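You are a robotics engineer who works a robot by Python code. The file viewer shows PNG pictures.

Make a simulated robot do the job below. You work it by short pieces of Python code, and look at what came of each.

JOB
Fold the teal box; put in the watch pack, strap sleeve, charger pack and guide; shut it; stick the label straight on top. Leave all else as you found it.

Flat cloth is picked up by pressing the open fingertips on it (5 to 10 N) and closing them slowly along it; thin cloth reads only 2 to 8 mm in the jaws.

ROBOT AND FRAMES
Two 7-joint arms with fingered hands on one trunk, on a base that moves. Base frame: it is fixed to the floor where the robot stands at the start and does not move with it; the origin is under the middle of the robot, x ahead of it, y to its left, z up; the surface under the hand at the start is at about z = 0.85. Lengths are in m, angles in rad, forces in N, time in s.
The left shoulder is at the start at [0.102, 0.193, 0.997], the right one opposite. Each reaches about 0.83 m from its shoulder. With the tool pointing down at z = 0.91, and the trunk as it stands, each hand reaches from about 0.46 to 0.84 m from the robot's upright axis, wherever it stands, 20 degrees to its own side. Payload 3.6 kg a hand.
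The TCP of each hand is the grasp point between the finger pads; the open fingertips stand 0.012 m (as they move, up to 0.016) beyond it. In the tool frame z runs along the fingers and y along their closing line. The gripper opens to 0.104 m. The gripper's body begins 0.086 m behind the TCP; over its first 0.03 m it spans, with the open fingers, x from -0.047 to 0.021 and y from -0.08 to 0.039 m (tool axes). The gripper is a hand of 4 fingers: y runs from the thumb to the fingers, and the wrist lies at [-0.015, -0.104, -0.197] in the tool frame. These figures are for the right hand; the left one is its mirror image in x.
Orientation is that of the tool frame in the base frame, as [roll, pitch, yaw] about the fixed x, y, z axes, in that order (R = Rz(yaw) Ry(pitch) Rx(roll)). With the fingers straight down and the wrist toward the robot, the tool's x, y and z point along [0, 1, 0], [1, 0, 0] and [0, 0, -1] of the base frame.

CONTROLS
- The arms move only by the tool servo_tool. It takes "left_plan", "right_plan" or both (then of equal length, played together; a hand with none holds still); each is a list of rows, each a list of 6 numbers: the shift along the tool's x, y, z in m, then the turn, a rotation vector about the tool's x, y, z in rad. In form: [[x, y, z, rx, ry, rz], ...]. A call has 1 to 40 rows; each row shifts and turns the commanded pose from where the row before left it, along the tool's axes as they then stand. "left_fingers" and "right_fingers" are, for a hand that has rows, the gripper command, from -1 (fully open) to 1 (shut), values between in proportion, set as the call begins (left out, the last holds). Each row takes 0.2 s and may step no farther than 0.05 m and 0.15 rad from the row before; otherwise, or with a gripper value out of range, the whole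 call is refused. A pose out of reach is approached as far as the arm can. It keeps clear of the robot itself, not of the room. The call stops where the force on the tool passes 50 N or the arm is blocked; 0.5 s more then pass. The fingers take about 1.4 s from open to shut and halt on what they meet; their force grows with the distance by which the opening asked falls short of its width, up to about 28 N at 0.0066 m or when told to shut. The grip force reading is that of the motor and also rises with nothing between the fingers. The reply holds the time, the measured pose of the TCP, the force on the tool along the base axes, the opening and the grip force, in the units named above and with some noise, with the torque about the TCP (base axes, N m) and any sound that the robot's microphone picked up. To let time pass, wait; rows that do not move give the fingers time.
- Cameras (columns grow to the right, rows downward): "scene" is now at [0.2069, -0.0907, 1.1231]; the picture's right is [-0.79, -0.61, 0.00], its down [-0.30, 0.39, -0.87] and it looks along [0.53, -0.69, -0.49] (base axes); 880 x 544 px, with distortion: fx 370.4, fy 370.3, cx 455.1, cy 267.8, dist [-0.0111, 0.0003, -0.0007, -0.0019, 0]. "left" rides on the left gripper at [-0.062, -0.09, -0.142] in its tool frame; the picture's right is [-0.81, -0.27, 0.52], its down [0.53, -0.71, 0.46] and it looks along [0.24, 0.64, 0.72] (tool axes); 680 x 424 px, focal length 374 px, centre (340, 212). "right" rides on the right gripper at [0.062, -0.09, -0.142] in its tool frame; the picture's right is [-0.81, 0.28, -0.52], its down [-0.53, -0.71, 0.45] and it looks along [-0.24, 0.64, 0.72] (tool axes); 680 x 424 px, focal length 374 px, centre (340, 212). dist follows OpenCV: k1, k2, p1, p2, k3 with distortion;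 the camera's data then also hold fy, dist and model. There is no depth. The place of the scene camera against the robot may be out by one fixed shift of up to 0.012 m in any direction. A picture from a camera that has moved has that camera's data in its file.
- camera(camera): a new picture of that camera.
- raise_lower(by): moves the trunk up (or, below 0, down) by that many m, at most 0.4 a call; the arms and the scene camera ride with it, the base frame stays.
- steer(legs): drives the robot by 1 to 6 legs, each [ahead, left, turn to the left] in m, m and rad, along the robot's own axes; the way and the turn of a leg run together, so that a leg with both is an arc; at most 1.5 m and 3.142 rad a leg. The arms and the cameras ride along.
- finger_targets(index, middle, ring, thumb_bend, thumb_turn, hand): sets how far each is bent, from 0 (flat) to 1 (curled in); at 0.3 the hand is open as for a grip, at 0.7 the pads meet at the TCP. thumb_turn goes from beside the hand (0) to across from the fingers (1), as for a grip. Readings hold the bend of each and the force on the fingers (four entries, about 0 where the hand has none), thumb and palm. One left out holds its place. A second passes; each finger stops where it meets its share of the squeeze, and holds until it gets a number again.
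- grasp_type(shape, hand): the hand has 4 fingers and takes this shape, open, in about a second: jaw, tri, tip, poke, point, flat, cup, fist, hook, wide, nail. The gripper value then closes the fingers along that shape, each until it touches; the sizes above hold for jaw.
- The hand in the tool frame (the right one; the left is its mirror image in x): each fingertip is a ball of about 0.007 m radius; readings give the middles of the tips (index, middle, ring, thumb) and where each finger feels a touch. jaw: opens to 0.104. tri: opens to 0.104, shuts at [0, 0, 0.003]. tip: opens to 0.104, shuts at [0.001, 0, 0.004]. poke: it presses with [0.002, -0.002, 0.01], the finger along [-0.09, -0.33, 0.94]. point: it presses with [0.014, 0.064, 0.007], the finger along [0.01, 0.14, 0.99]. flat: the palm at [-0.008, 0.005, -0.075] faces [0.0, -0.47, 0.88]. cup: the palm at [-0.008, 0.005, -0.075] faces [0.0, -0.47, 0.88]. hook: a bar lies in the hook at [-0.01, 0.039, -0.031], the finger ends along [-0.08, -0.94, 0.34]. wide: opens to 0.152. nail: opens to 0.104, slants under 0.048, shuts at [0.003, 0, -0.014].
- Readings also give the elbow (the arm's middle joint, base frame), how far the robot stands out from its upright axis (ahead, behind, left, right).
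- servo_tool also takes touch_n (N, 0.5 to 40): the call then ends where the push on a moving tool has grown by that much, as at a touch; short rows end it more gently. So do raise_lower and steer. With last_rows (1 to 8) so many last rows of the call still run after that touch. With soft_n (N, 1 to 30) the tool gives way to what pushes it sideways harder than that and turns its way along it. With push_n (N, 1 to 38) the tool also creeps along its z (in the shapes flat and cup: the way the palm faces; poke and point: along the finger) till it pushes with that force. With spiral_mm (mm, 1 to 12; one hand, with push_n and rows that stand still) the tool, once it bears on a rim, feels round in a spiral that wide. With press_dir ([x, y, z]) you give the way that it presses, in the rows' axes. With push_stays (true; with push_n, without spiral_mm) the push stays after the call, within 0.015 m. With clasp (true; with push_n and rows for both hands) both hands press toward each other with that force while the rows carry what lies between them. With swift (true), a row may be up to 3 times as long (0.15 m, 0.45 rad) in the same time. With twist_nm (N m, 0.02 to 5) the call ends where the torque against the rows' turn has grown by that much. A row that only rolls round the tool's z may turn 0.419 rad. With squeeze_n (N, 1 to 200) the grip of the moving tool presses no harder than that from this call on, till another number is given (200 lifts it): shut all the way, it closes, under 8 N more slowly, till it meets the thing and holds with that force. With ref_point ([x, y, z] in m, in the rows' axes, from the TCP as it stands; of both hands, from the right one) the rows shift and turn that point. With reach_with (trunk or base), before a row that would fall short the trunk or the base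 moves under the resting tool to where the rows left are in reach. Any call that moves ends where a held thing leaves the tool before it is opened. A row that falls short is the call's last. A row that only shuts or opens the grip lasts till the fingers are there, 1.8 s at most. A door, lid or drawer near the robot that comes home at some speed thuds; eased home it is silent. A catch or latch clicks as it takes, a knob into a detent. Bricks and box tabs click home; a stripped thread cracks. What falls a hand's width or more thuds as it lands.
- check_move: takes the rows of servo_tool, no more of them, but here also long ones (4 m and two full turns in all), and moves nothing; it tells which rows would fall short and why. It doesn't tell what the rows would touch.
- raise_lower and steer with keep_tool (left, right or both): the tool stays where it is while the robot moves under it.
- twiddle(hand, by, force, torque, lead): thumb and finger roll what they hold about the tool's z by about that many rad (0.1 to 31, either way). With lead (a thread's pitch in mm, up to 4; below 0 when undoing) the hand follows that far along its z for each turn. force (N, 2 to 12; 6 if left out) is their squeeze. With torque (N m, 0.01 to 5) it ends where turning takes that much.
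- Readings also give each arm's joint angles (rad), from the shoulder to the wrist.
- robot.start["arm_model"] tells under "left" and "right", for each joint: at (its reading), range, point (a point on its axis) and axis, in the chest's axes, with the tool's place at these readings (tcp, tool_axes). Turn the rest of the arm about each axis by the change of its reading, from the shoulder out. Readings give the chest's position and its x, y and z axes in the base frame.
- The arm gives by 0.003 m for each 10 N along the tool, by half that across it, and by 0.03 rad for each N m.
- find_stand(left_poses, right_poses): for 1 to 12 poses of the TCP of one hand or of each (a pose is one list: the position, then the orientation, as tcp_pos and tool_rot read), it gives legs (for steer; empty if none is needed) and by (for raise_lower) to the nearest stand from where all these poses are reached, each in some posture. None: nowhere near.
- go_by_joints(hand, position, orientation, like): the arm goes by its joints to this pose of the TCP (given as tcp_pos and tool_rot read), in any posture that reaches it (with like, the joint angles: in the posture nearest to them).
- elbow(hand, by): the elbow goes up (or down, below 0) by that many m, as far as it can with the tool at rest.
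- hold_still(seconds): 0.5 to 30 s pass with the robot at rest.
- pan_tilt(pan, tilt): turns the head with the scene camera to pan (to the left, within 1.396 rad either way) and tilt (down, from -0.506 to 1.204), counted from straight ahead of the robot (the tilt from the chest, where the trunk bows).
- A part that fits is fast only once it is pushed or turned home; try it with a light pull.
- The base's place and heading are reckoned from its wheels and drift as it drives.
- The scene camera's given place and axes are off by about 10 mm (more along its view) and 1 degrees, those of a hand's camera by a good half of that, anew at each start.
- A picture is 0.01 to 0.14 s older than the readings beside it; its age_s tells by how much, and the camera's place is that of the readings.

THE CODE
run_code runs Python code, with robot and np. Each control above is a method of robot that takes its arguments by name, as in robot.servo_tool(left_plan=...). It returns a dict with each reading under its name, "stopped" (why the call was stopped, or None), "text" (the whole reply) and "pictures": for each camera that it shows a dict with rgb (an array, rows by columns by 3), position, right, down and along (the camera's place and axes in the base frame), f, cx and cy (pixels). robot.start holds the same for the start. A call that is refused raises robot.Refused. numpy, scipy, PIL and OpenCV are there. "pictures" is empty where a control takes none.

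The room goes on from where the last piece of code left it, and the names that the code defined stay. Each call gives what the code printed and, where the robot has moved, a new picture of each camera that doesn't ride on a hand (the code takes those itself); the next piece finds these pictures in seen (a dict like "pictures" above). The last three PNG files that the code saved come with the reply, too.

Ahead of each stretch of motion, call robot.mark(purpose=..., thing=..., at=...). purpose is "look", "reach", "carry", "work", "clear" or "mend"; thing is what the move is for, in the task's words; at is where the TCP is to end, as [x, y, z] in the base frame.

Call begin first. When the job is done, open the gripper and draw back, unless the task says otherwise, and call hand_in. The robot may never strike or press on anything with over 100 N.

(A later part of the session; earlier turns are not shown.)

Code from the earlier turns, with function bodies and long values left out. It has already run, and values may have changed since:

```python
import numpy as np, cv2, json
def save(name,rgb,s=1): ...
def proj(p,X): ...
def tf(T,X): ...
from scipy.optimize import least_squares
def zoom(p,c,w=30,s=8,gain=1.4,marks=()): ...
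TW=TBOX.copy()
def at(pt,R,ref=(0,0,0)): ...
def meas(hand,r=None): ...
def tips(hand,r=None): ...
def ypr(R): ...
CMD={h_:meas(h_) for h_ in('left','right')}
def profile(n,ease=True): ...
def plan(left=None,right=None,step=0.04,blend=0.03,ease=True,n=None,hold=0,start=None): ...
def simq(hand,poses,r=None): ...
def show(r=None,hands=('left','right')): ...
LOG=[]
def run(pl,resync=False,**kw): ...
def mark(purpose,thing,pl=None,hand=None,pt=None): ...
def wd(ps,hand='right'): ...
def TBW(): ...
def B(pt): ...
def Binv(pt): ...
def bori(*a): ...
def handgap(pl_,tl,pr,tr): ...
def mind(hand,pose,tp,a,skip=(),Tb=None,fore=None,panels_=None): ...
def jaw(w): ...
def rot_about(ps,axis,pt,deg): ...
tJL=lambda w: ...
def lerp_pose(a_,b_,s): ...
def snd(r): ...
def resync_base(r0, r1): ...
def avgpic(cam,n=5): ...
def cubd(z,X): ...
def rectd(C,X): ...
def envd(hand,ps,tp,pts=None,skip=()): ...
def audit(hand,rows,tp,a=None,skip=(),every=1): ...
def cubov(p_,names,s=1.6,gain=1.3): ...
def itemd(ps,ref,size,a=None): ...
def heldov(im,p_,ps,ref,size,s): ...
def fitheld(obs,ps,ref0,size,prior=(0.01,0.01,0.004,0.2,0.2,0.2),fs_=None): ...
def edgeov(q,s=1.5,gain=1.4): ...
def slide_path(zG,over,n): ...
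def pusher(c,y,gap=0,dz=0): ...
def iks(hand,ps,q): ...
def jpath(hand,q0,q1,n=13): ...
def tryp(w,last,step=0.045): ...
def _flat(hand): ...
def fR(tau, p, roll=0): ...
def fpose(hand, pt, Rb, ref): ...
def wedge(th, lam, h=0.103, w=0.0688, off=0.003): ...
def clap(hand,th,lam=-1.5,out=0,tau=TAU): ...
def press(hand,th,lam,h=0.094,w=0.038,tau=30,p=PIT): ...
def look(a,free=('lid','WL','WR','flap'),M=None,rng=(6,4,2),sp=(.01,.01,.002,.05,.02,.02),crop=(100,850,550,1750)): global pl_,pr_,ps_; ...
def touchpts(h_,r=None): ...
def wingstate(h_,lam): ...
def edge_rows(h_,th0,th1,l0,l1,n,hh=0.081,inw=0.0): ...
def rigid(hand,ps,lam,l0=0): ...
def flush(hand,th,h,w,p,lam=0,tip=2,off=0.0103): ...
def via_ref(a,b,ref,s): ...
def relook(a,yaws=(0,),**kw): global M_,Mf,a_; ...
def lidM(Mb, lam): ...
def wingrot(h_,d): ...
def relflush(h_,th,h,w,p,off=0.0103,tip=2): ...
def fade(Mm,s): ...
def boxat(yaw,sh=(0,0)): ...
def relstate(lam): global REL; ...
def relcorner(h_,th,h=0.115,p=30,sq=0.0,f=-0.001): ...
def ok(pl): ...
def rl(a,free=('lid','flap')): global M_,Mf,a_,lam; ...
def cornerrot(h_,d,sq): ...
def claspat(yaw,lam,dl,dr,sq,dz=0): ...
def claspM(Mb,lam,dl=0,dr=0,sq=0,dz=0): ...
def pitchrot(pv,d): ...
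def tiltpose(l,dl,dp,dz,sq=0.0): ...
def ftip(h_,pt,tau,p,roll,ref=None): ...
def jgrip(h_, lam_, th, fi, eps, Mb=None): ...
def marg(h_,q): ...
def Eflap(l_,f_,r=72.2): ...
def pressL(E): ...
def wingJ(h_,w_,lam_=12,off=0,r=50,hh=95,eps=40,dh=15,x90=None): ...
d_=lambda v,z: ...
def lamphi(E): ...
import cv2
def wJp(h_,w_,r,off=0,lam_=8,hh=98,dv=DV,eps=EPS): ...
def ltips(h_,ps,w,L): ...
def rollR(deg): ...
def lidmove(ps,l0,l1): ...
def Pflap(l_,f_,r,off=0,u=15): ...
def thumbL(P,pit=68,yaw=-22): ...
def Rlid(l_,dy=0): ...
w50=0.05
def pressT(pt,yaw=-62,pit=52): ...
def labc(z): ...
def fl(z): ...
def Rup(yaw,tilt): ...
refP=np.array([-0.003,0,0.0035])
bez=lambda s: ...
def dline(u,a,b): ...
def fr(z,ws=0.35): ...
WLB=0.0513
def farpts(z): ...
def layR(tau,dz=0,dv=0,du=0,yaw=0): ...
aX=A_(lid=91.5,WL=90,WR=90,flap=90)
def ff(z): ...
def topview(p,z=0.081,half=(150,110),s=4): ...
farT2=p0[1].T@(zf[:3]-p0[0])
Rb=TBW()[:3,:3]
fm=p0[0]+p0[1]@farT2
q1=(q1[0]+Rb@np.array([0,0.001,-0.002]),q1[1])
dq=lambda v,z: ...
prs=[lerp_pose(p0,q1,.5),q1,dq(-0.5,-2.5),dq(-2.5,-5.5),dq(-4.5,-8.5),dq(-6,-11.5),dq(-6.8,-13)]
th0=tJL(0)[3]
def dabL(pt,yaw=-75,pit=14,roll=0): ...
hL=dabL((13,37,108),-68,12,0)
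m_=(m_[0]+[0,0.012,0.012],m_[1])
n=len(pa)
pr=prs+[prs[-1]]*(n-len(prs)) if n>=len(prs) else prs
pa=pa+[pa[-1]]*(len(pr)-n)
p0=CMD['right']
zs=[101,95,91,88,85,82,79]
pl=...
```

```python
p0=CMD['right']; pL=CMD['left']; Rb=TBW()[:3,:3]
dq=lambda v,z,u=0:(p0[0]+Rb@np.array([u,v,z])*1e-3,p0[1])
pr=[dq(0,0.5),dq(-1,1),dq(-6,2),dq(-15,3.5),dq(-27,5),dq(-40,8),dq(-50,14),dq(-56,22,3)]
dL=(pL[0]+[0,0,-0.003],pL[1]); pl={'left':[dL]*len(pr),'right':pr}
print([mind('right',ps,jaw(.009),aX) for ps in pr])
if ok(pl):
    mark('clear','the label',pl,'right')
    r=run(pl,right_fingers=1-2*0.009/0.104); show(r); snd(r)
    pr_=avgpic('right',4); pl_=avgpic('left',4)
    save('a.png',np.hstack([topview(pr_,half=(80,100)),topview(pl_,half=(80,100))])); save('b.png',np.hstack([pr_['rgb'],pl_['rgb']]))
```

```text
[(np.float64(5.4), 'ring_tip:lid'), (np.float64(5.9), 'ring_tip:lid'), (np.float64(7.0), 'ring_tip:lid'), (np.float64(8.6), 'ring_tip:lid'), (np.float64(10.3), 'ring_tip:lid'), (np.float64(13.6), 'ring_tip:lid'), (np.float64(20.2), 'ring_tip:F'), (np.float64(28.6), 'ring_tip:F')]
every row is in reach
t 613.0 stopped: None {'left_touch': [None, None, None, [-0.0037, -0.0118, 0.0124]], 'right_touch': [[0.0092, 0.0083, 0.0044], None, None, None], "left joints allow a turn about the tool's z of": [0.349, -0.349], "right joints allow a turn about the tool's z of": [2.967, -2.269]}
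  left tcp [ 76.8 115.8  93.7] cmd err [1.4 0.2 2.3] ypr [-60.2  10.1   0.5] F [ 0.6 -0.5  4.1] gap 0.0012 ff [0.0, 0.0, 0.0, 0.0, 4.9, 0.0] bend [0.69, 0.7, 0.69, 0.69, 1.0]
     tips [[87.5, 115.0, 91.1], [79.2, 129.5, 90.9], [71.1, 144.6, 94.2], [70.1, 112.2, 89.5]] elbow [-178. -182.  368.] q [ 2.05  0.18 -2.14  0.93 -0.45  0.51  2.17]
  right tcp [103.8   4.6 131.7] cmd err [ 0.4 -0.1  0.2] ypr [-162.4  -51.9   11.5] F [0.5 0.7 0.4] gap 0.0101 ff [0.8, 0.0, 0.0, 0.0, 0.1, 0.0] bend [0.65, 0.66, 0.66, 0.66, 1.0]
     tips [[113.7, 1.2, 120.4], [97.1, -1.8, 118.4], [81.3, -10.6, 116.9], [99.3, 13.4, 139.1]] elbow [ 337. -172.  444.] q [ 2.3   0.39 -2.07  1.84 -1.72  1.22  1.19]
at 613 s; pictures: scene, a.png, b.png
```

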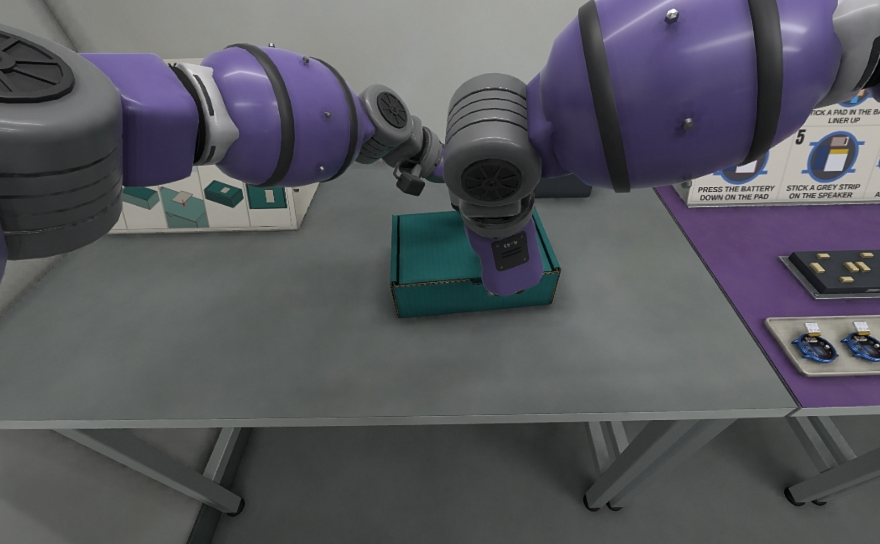

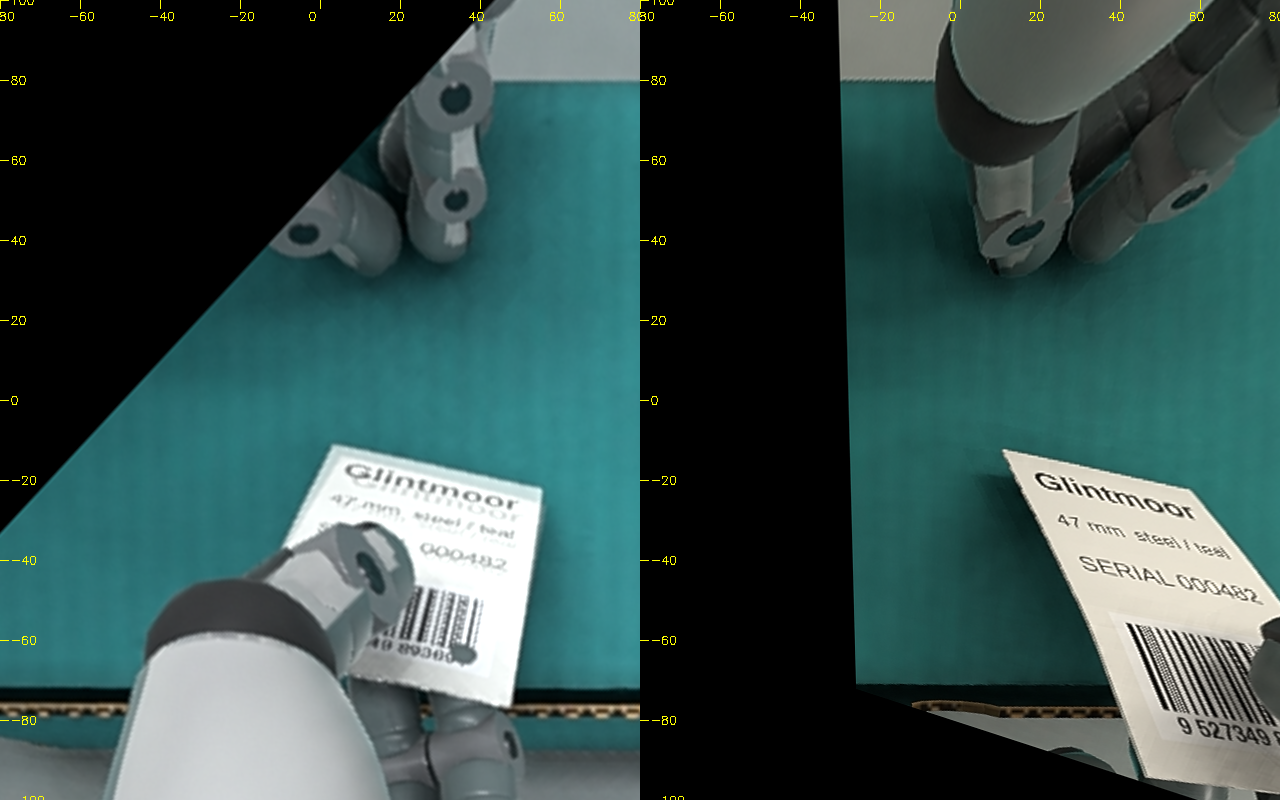

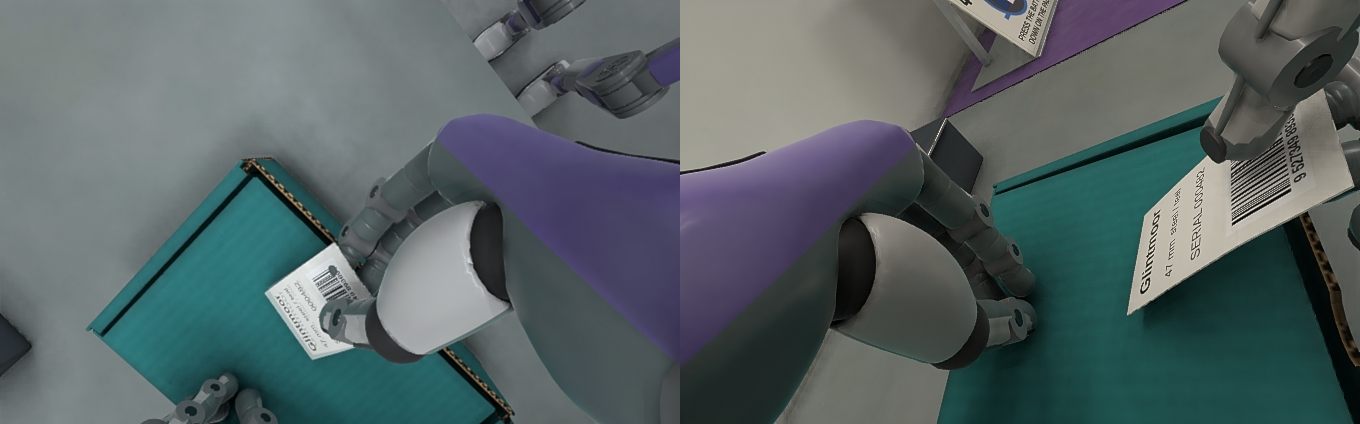

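```python
pr_=avgpic('right',4); pl_=avgpic('left',4)
save('a.png',zoom(pr_,(325,295),w=75,s=8,gain=1.0)); save('b.png',zoom(pl_,(565,205),w=125,s=5,gain=1.15))
for r_ in LOG[-3:]: print([l for l in r_['text'].split('\n') if 'sound' in l or 'touch' in l or 'grip_force' in l or 'held' in l])
print([(Binv(t)*1000).round(1).tolist() for t in tips('right')],(Binv(touchpts('right')[0])*1000).round(1))
print(proj(pr_,tf(TW,tips('right'))).round(1),proj(pl_,tf(TW,tips('right'))).round(1))
```

```text
['left_grip_force: 0.1', 'right_grip_force: 5.5', 'right_touch: [[0.0037, 0.0026, 0.003], [-0.0083, -0.0001, 0.003], -, [-0.0012, 0.0008, 0.0028]]']
['left_grip_force: 0.2', 'left_touch: [-, -, -, [-0.0046, -0.0119, 0.0122]]', 'right_grip_force: 6.6', 'right_touch: [[0.0038, 0.0024, 0.0032], [-0.0099, -0.0012, 0.0041], -, [-0.0001, 0.001, 0.0036]]']
['left_grip_force: 0.0', 'left_touch: [-, -, -, [-0.0037, -0.0118, 0.0124]]', 'right_grip_force: 0.0', 'right_touch: [[0.0092, 0.0083, 0.0044], -, -, -]']
[[40.3, -82.3, 120.4], [23.5, -83.0, 118.4], [6.5, -89.4, 116.9], [27.8, -68.2, 139.1]] [ 42.  -77.4 124.5]
[[346.  263.2]
 [370.7 283.9]
 [402.9 297.2]
 [342.2 315.1]] [[624.8 129.7]
 [650.2 176.2]
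 [714.1 225.7]
 [565.6 131. ]]
at 613 s; pictures: a.png, b.png
```

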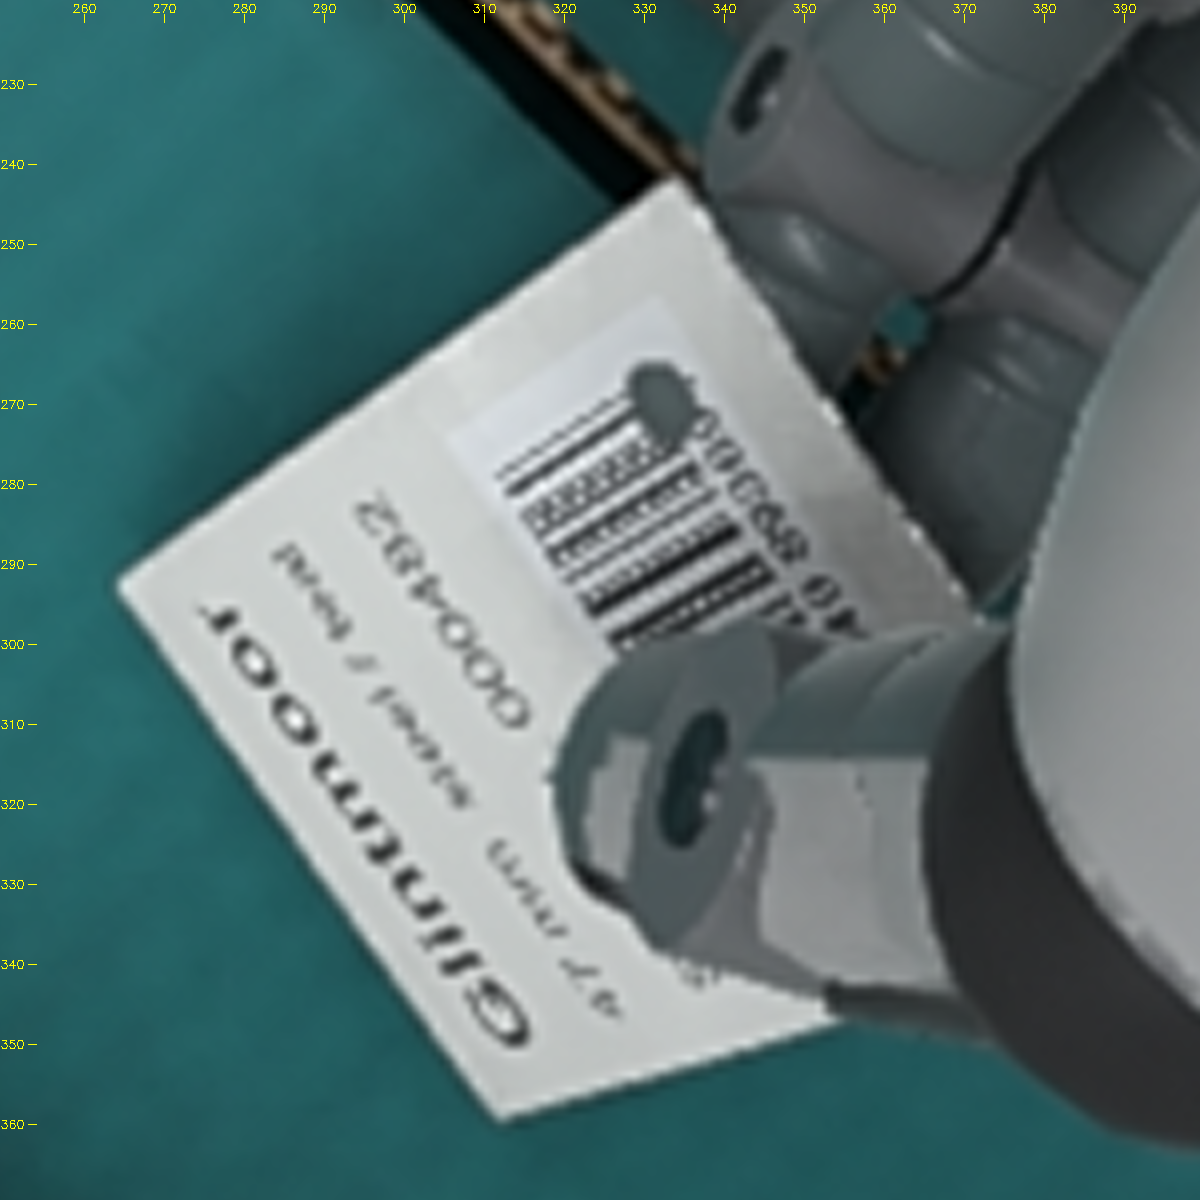

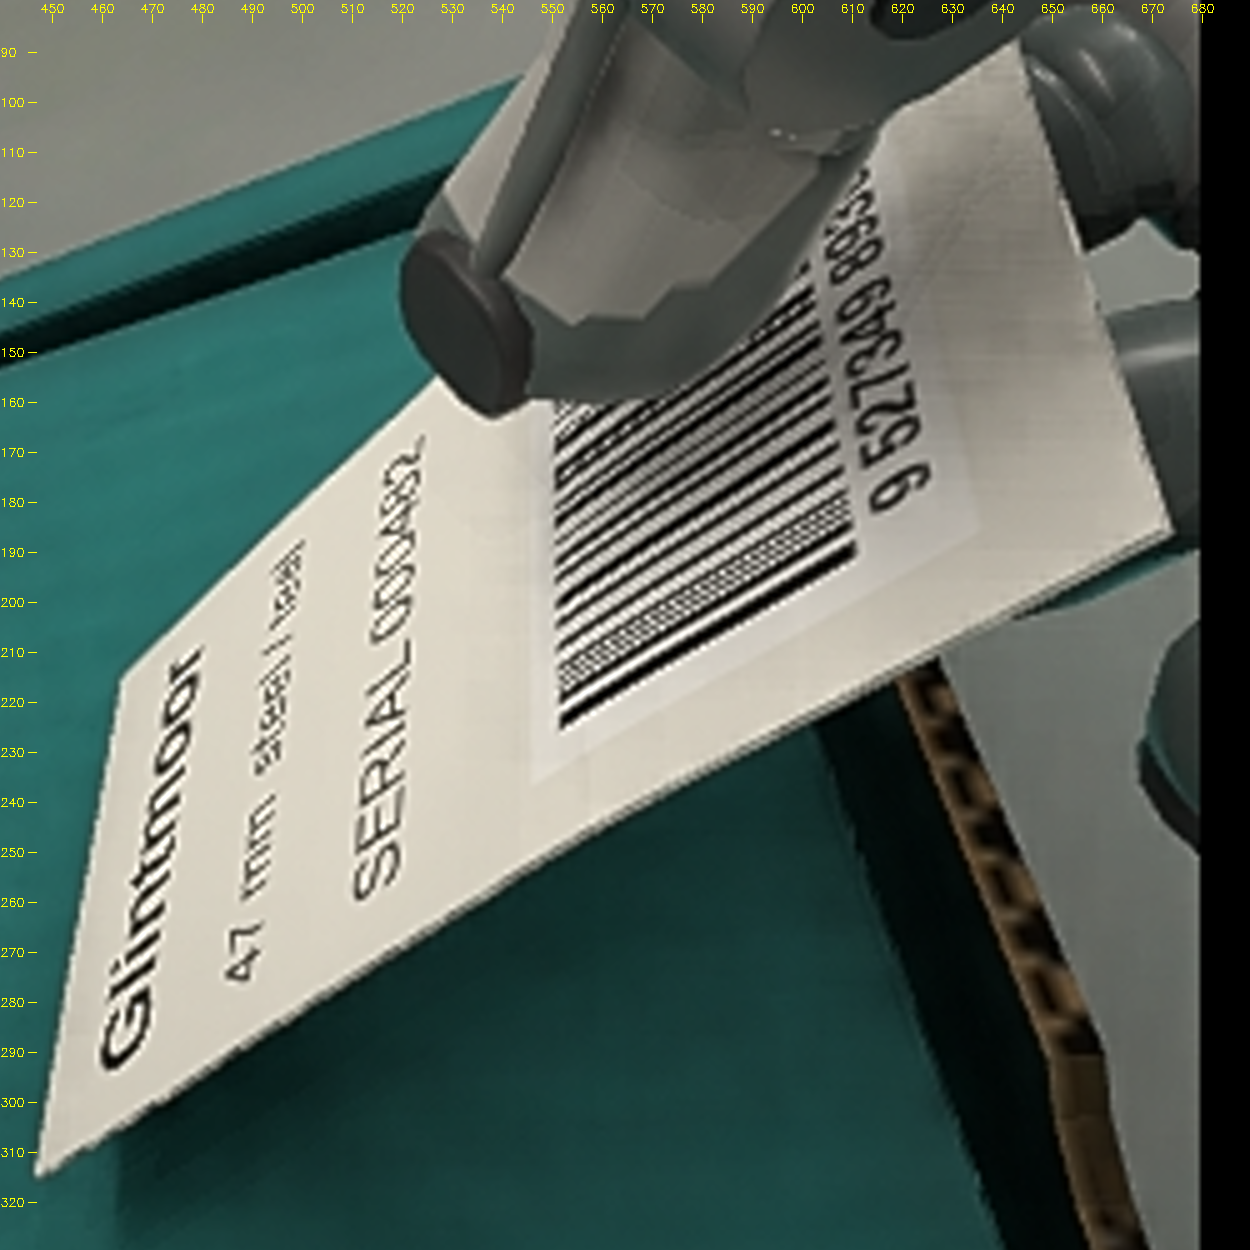

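```python
def tri2(pa,ua,pb,ub):
    so=least_squares(lambda x:np.r_[proj(pa,tf(TW,[x]))[0]-ua,proj(pb,tf(TW,[x]))[0]-ub],B(np.array([0.02,-0.03,0.1])),x_scale=1e-3); return so.x,np.abs(so.fun).max()
C3={}
for nm,a,b in(('FL',(312,359.8),(446.5,315)),('FR',(263.8,292.7),(463.8,215.8)),('NR',(334,241.2),(643,87))):
    x,e=tri2(pr_,a,pl_,b); C3[nm]=x; print(nm,(Binv(x)*1000).round(1),round(e,1))
print(np.linalg.norm(C3['FL']-C3['FR']),np.linalg.norm(C3['NR']-C3['FR']))
P_,R_=meas('right'); print({k:(R_.T@(x-P_)*1000).round(1) for k,x in C3.items()})
NL=C3['NR']+C3['FL']-C3['FR']; print((R_.T@(NL-P_)*1000).round(1),proj(pl_,tf(TW,[NL])))
```

```text
FL [  6.  -15.9  90.4] 0.1
FR [ 55.6 -22.8  82.8] 0.0
NR [ 52.  -89.5 123.5] 5.1
0.05064517409673676 0.07818097474962919
{'FL': array([-22.5, -10.5,  74.3]), 'FR': array([22.8, 12.1, 73. ]), 'NR': array([16.7, 18.6, -4.7])}
[-28.6  -4.   -3.4] [[681.3884 212.4129]]
at 613 s; pictures: none, as the robot has not moved
```

```python
p0=CMD['right']; pL=CMD['left']; Rb=TBW()[:3,:3]
hL=dabL((8,42,116),-70,27,0)
pl={'right':[(p0[0]+[0,0,z*1e-3],p0[1]) for z in(1,2,3,4,5,6)],'left':[lerp_pose((pL[0]+[0,0,0.005],pL[1]),hL,s) for s in profile(6,True)]}
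print(wd([hL],'left'))
if ok(pl):
    mark('mend','the label',pl,'right')
    r=run(pl,right_fingers=1,squeeze_n=5); show(r); snd(r)
    pr_=avgpic('right',4); pl_=avgpic('left',4)
    save('a.png',zoom(pr_,(320,305),w=75,s=8,gain=1.0)); save('b.png',cv2.resize(np.clip(pl_['rgb'][40:424,330:680]*1.15,0,255).astype(np.uint8),None,fx=3,fy=3,interpolation=cv2.INTER_CUBIC))
```

```text
[0.551]
every row is in reach
t 615.0 stopped: None {'right_touch': [[0.0066, 0.0063, 0.0035], [-0.0073, -0.0006, 0.0027], None, [-0.003, 0.0013, 0.0024]], "left joints allow a turn about the tool's z of": [0.524, -1.571], "right joints allow a turn about the tool's z of": [2.967, -2.269]}
  left tcp [ 69.9 123.6 121.9] cmd err [ 0.6  1.2 -0.4] ypr [-62.2  26.8  -0.1] F [-0.5  0.6 -0.2] gap 0.0018 ff [0.1, 0.0, 0.1, 0.0, 0.0, 0.1] bend [0.69, 0.7, 0.69, 0.69, 1.0]
     tips [[80.9, 122.6, 122.0], [73.2, 137.4, 121.7], [64.8, 152.4, 124.8], [64.4, 120.6, 114.8]] elbow [-227. -194.  331.] q [ 1.89  0.37 -1.82  1.02 -0.38  0.48  1.85]
  right tcp [103.3   3.9 138.1] cmd err [-0.1 -0.8  0.6] ypr [-162.5  -51.7   11.6] F [ 1.  -0.6 -0.7] gap 0.0006 ff [1.8, 1.0, 0.0, 0.0, 1.6, 0.0] bend [0.67, 0.71, 0.71, 0.7, 1.0]
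     tips [[112.9, 1.0, 128.3], [93.4, 1.3, 130.8], [78.6, -5.9, 130.5], [102.8, 7.9, 139.8]] elbow [ 333. -173.  446.] q [ 2.31  0.39 -2.06  1.84 -1.7   1.23  1.19]
at 615 s; pictures: scene, a.png, b.png
```

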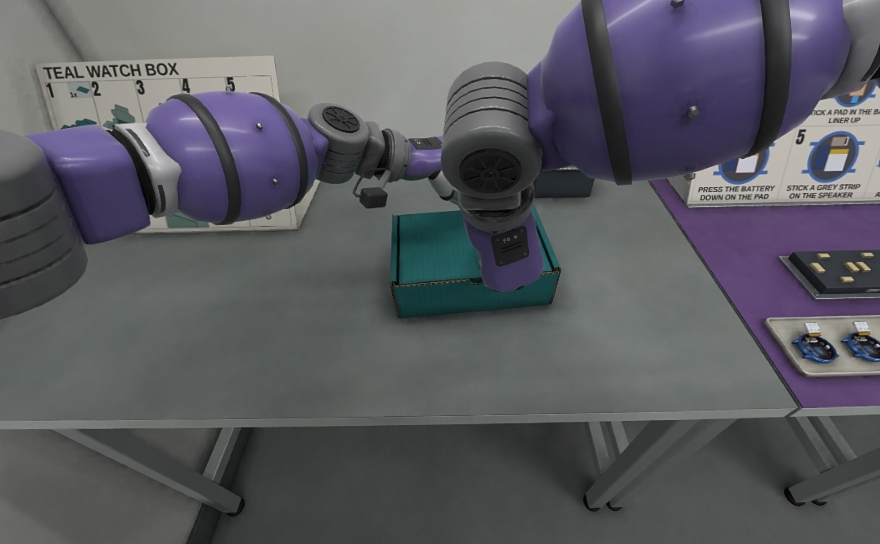

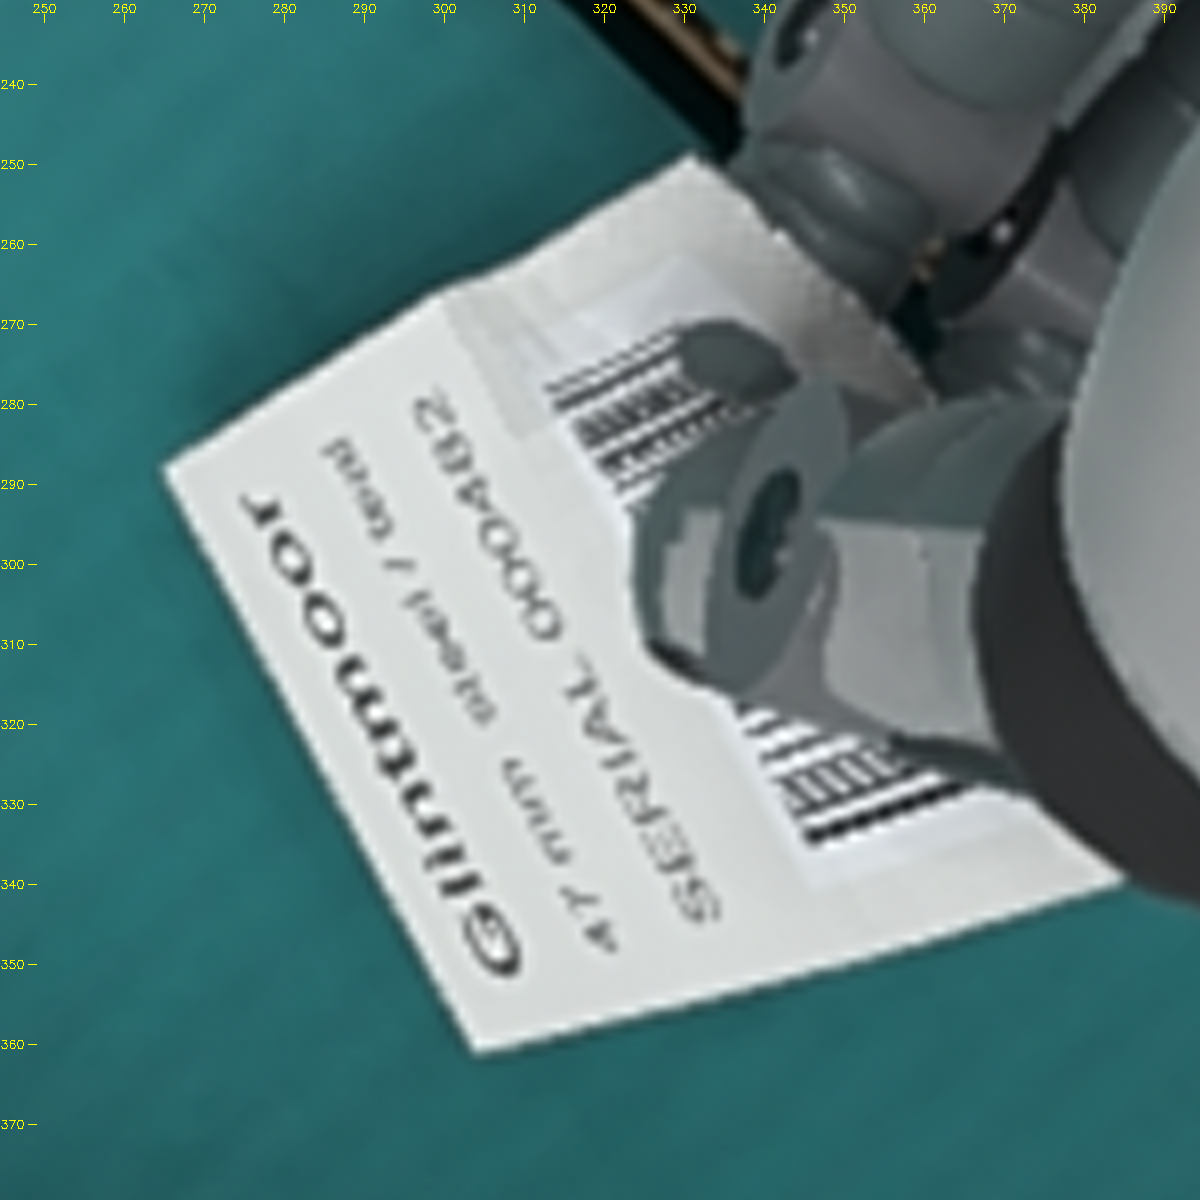

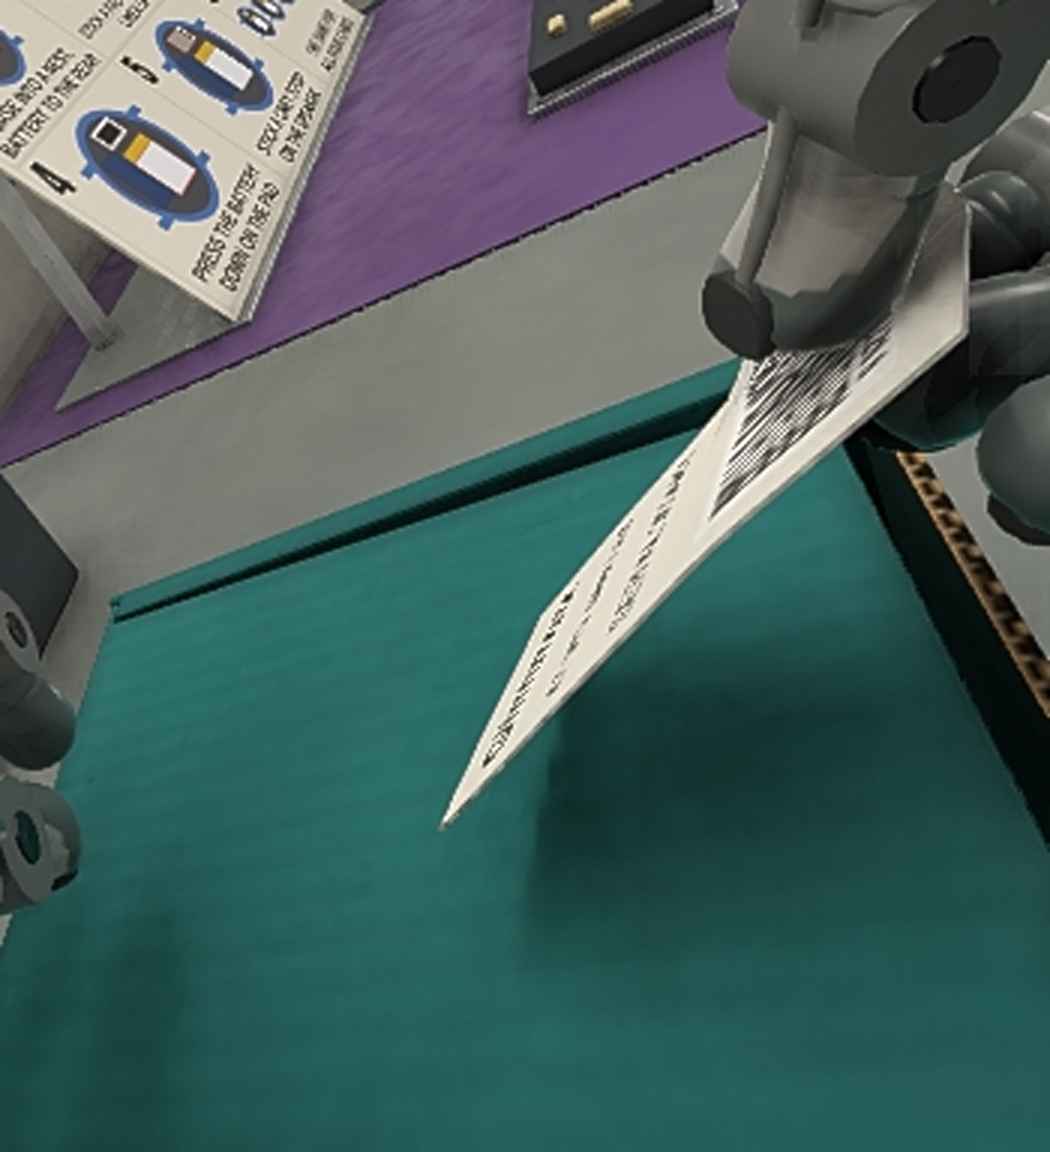

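```python
def ff(z):
    X=tf(TW,farpts(z)[0]); u=proj(pr_,X); ul=proj(pl_,X)
    return np.r_[u[0]-[303.7,361.3],u[1]-[264.3,288.2],dline(np.array([299,266.3]),u[1],u[3]),dline(np.array([350,349.2]),u[0],u[2]),ul[0]-[477.0,316.0],ul[1]-[510.0,243.7],dline(np.array([567,222.3]),ul[0],ul[2])]
so=least_squares(ff,[*B(np.array([0.03,-0.02,0.093])),0,-.6,0.2],x_scale=[.001]*3+[.01]*3); zf=so.x; print((Binv(zf[:3])*1000).round(1),np.degrees(zf[3:]).round(1),so.fun.round(1))
Xf,Rf_=farpts(zf); print([(Binv(x)*1000).round(1).tolist() for x in Xf])
P_,R_=meas('right'); farT=R_.T@(zf[:3]-P_); RlT=R_.T@Rf_; print((farT*1000).round(1)); print(RlT.round(3))
pin=np.array([-0.002,0.002,0.003]); print('pinch in label frame',(RlT.T@(pin-farT)*1000).round(1))
ZL=0.0805; UL_=20.5
for tau in(30,38,45):
    ps=layR(tau); s_=simq('right',[lerp_pose(meas('right'),ps,s) for s in(.5,1)])[-1]
    hp=(Binv(ps[0]+ps[1]@pin)*1000)
    print(tau,hp.round(1),ypr(ps[1]),mind('right',ps,jaw(0),aX),s_[0].round(2),wd([ps]),'low',[mind('right',(ps[0]+[0,0,(zp-hp[2])*1e-3],ps[1]),jaw(.01),aX) for zp in(104,)],handgap(dabL((20,24,87),-70,27,0),tJL(0),(ps[0]+[0,0,(104-hp[2])*1e-3],ps[1]),jaw(0.01)))
```

```text
[ 31.1 -20.2  92.3] [  3.2 -37.6  14.7] [ 3.8 -2.5  2.7 -2.9 -0.5 -0.3 -3.3  0.5 -2.4 -0.7 -0. ]
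[[6.7, -14.2, 97.5], [55.5, -26.3, 87.2], [4.7, -37.9, 115.8], [53.5, -50.0, 105.5]]
[ 0.7  1.4 73.8]
[[ 0.84   0.069  0.538]
 [ 0.537  0.023 -0.843]
 [-0.07   0.997 -0.017]]
pinch in label frame [  3.  -70.8  -0.8]
30 [ 23.5 -20.1 115.2] [-150.6  -55.3   25.6] (np.float64(8.8), 'ring:lid') [ 2.26  0.25 -2.16  1.68 -1.9   1.2   1.01] [0.444] low [(np.float64(-5.4), 'ring:lid')] (18, 'thumb', 'thumb_tip')
38 [ 23.5 -14.7 123.5] [-147.3  -47.2   22.4] (np.float64(22.1), 'ring_tip:lid') [ 2.26  0.24 -2.11  1.55 -1.71  1.25  0.79] [0.47] low [(np.float64(-0.7), 'ring_tip:lid')] (13, 'thumb', 'thumb_tip')
45 [ 23.5  -9.  130. ] [-144.9  -40.5   19.4] (np.float64(30.5), 'ring_tip:lid') [ 2.25  0.2  -2.07  1.4  -1.55  1.32  0.6 ] [0.497] low [(np.float64(1.4), 'ring_tip:lid')] (9, 'thumb', 'thumb_tip')
at 615 s; pictures: none, as the robot has not moved
```

```python
pr_=avgpic('right',4); pl_=avgpic('left',4)
ur=proj(pr_,tf(TW,Xf)); ul=proj(pl_,tf(TW,Xf))
save('a.png',np.hstack([zoom(pr_,(320,305),w=75,s=5,gain=1.0,marks=[(*u,.6) for u in ur]),zoom(pl_,(540,245),w=75,s=5,gain=1.15,marks=[(*u,.6) for u in ul])]))
```

```text
at 615 s; pictures: a.png
```

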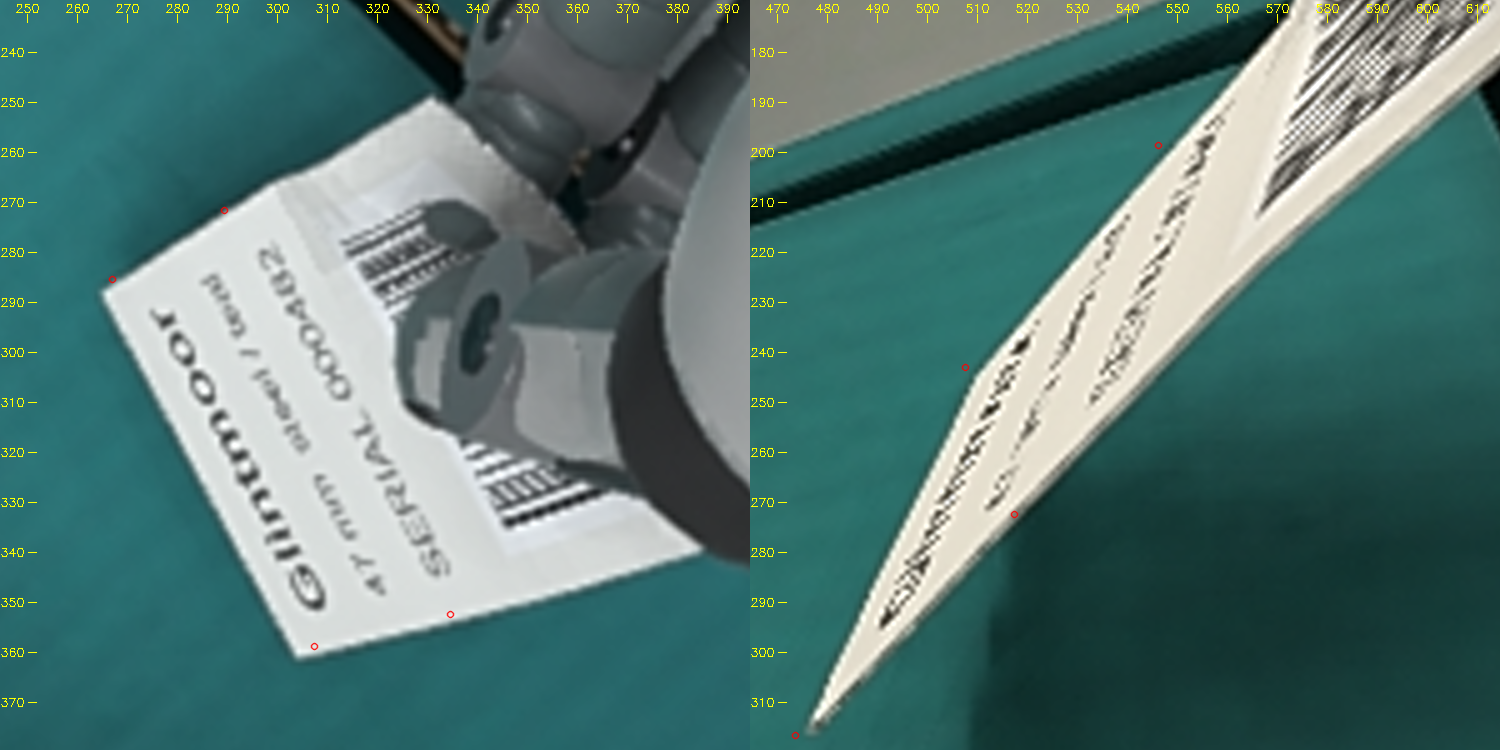

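```python
CMD['right']=meas('right'); p0=CMD['right']; CMD['left']=meas('left')
# the right camera alone gives the far edge relative to the hand; the left one fixes depth
def ff2(z):
    f_=ff(z[:6]); X=tf(TW,farpts(z)[0]+z[6:9]); ul=proj(pl_,X)
    return np.r_[f_[:6],ul[0]-[477.0,316.0],ul[1]-[510.0,243.7],dline(np.array([567,222.3]),ul[0],ul[2]),z[6:9]/0.0015]
so=least_squares(ff2,np.r_[zf,0,0,0],x_scale=[.001]*3+[.01]*3+[.001]*3); zf=so.x[:6]; print((Binv(zf[:3])*1000).round(1),np.degrees(zf[3:]).round(1),so.fun.round(1))
Xf,Rf_=farpts(zf); farT=p0[1].T@(zf[:3]-p0[0]); RlT=p0[1].T@Rf_
hovR=layR(35,9,dv=2.5)
m_=lerp_pose(p0,hovR,0.5); m_=(m_[0]+[0,0,0.004],m_[1])
pl=plan(right=[m_,hovR],step=0.02)
print([(handgap(CMD['left'],tJL(0),ps,jaw(0))[0],mind('right',ps,jaw(0),aX)[0],round(Binv(ps[0]+ps[1]@farT)[2]*1000)) for ps in pl['right']],ypr(hovR[1]))
if ok(pl):
    mark('mend','the label',pl,'right')
    r=run(pl); show(r,('right',)); snd(r)
    pr_=avgpic('right',4); pl_=avgpic('left',4)
    P_,R_=meas('right'); Xl=(np.array([[-WLB/2,0,0],[WLB/2,0,0],[-WLB/2,-0.03,0],[WLB/2,-0.03,0]])@RlT.T+farT)@R_.T+P_
    ur=proj(pr_,tf(TW,Xl)); ul=proj(pl_,tf(TW,Xl)); print(ur.round(1),ul.round(1))
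    save('a.png',np.hstack([zoom(pr_,ur.mean(0),w=80,s=5,gain=1.0,marks=[(*u,.6) for u in ur]),zoom(pl_,ul.mean(0),w=80,s=5,gain=1.15,marks=[(*u,.6) for u in ul])]))
    save('b.png',np.hstack([topview(pr_,half=(80,100)),topview(pl_,half=(80,100))]))
```

```text
[ 31.3 -17.7  91.9] [  4.1 -37.8  15.6] [ 0.8 -0.3 -0.1 -0.6 -0.8  0.7 -0.5 -0.1 -0.2  0.1  0.1  0.7 -2.  -0.5]
[(91, np.float64(38.0), 92), (80, np.float64(37.1), 93), (70, np.float64(36.3), 94), (60, np.float64(34.3), 94), (51, np.float64(31.3), 92), (41, np.float64(28.2), 90), (37, np.float64(26.9), 90)] [-148.8  -50.3   24.4]
every row is in reach
t 616.9 stopped: None {'right_touch': [[0.005, 0.0061, 0.0031], [-0.0077, -0.001, 0.0028], None, [-0.0042, 0.0013, 0.0029]], "right joints allow a turn about the tool's z of": [3.491, -1.92]}
  right tcp [ 88.5  62.8 133.3] cmd err [ 0.1  0.2 -0.1] ypr [-148.8  -50.5   24.2] F [-0.1 -0.5  0.4] gap 0.0022 ff [1.3, 1.1, 0.0, 0.1, 1.6, 0.0] bend [0.68, 0.71, 0.71, 0.72, 1.0]
     tips [[99.2, 64.0, 126.6], [81.9, 58.1, 124.1], [68.8, 48.5, 120.2], [85.8, 65.6, 134.7]] elbow [ 290. -167.  440.] q [ 2.29  0.24 -2.13  1.61 -1.76  1.24  0.88]
[[304.7 365.5]
 [264.1 291.6]
 [331.1 359.2]
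 [285.7 277.9]] [[357.4 374.5]
 [379.2 290. ]
 [381.7 342.9]
 [400.7 256.2]]
at 617 s; pictures: scene, a.png, b.png
```

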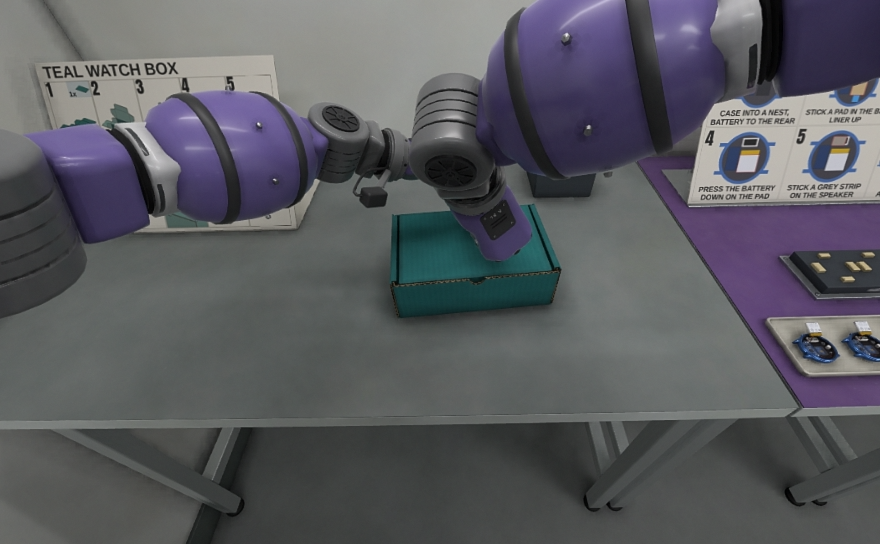

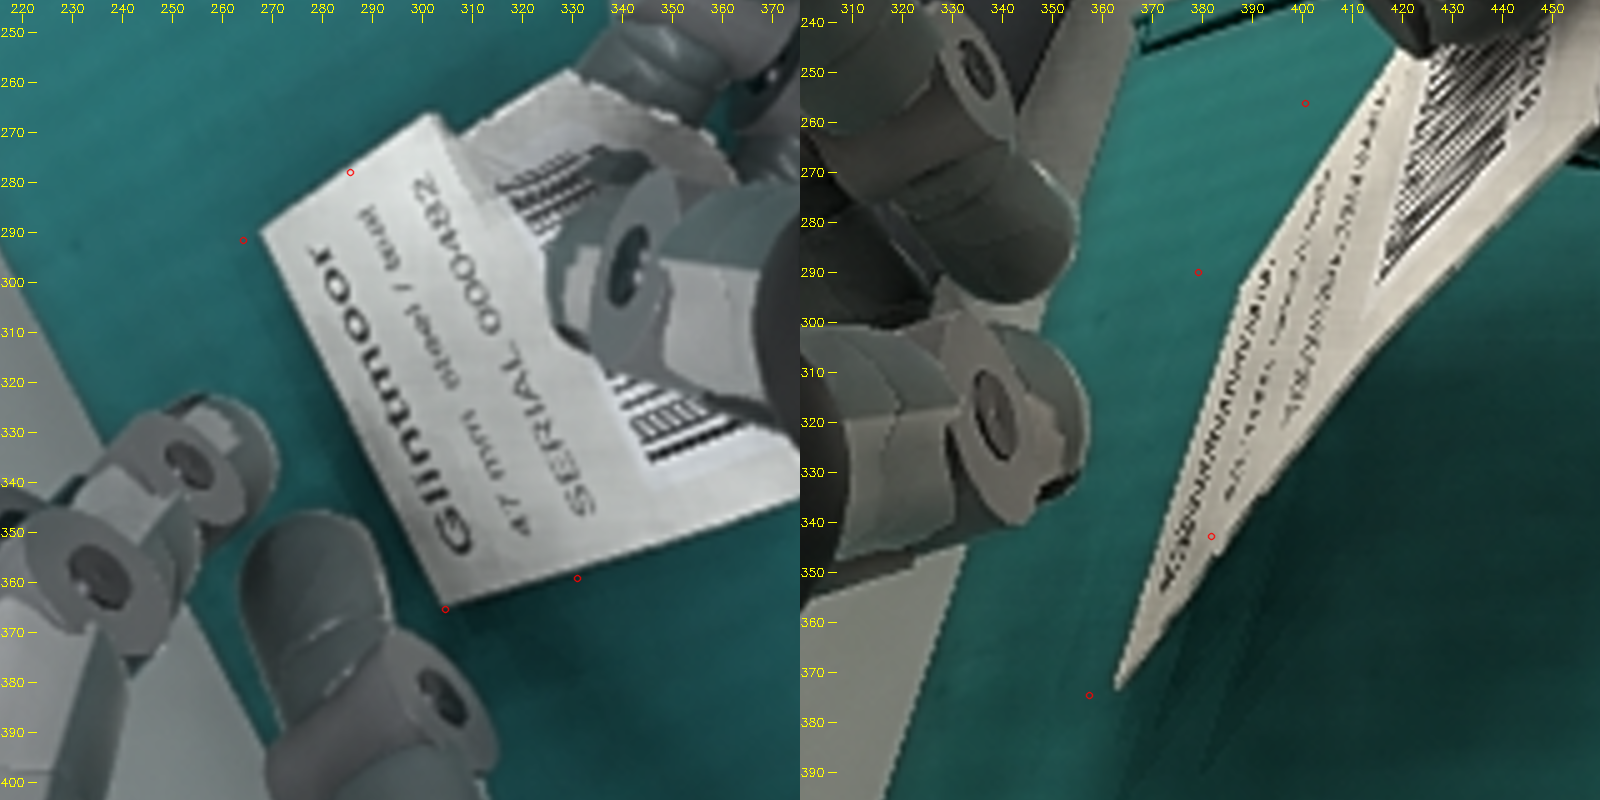

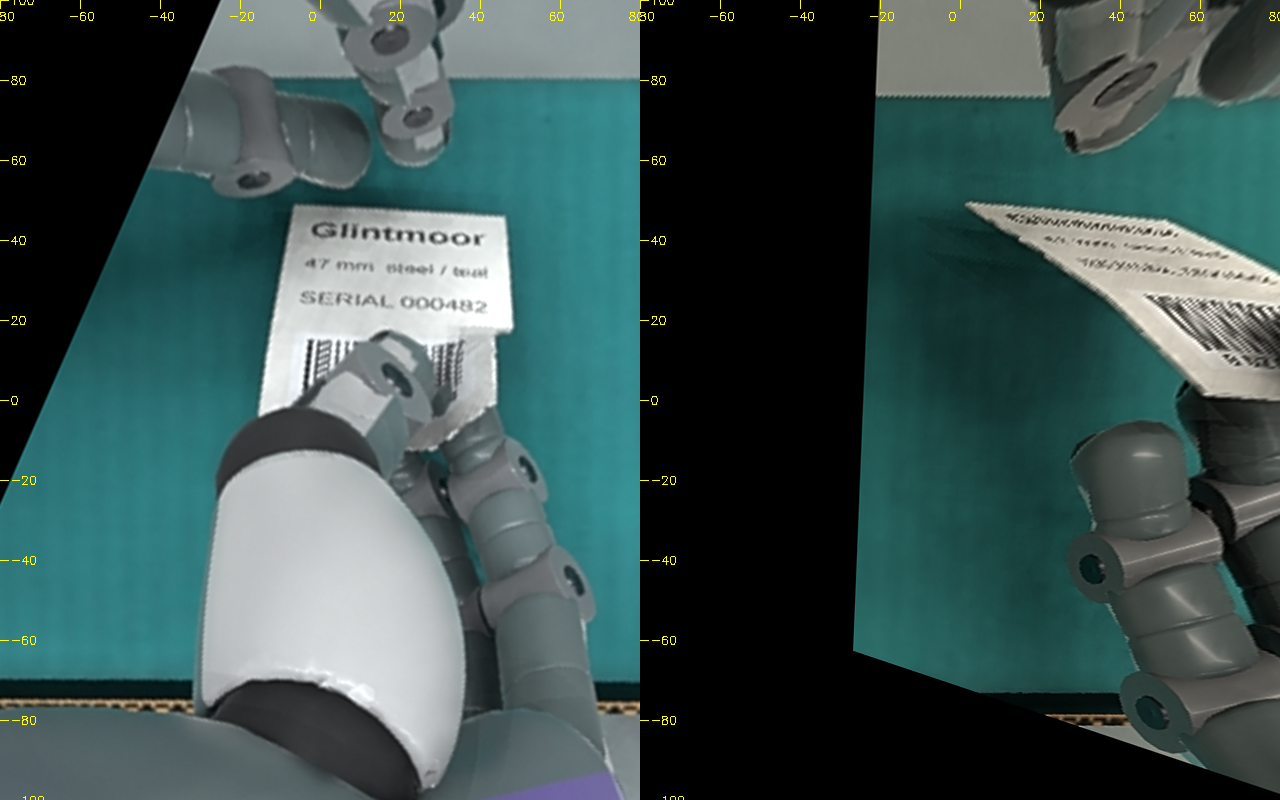

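```python
FL,e1=tri2(pr_,(304.7,365.3),pl_,(362.6,373.5)); FR,e2=tri2(pr_,(267.3,290),pl_,(387.7,293)); a,b=Binv(FL),Binv(FR); print((a*1000).round(1),(b*1000).round(1),e1,e2,np.linalg.norm(a-b))
yw=np.degrees(np.arctan2(b[1]-a[1],b[0]-a[0])); print('yaw',yw)
CMD['right']=meas('right'); p0=CMD['right']; fm=(FL+FR)/2; Rb=TBW()[:3,:3]
q1=rot_about(p0,[0,0,1],fm,-yw*0.8); q1=(q1[0]+(B(np.array([0.0205,0.044,0.0815]))-fm),q1[1])
hp=Binv(q1[0]+q1[1]@pin); print('pinch',(hp*1000).round(1)); rad=np.hypot(0.044-hp[1],hp[2]-0.0815); print(rad)
def onarc(z,short=0): 
    v=0.044-np.sqrt(rad**2-(z-0.0815)**2)+short; return (q1[0]+Rb@np.array([0,v-hp[1],z-hp[2]]),q1[1])
zs=np.linspace(hp[2],0.1085,6)[1:]
prs=[lerp_pose(p0,q1,.45),q1]+[onarc(z,0.0003*(i+1)) for i,z in enumerate(zs)]
print(mind('right',prs[-1],jaw(0.002),aX),(Binv(prs[-1][0]+prs[-1][1]@pin)*1000).round(1))
pl={'right':prs}
if ok(pl) and mind('right',prs[-1],jaw(0.002),aX)[0]>2.5:
    mark('mend','the label',pl,'right')
    r=run(pl); show(r,('right',)); snd(r)
    pr_=avgpic('right',4); pl_=avgpic('left',4)
    save('b.png',np.hstack([topview(pr_,half=(80,100)),topview(pl_,half=(80,100))])); save('a.png',np.hstack([zoom(pr_,(310,315),w=80,s=5,gain=1.0),zoom(pl_,(435,335),w=80,s=5,gain=1.15)]))
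```

```text
[-4.7 43.  89.1] [46.3 42.5 85.4] 1.941590308532568 1.9451113912621167 0.05119326755036631
yaw -0.530770490085019
pinch [ 23.4 -15.8 123.6]
0.07309290368326611
(np.float64(5.4), 'ring:lid') [ 23.4 -22.4 108.5]
every row is in reach
t 618.6 stopped: None {'right_touch': [[0.0045, 0.0063, 0.0026], [-0.0065, -0.0012, 0.0029], None, [-0.0039, 0.0013, 0.0021]], "right joints allow a turn about the tool's z of": [3.491, -1.92]}
  right tcp [ 89.5  58.2 112. ] cmd err [ 0.1  0.7 -0.5] ypr [-148.3  -50.4   24.1] F [ 0.4 -0.1 -0.2] gap 0.0022 ff [1.2, 1.2, 0.0, 0.1, 1.7, 0.0] bend [0.68, 0.71, 0.71, 0.72, 1.0]
     tips [[100.3, 59.5, 105.3], [82.9, 53.4, 102.8], [69.9, 43.8, 98.9], [86.8, 61.0, 113.4]] elbow [ 288. -163.  427.] q [ 2.25  0.24 -2.15  1.63 -1.81  1.22  0.91]
at 619 s; pictures: scene, b.png, a.png
```

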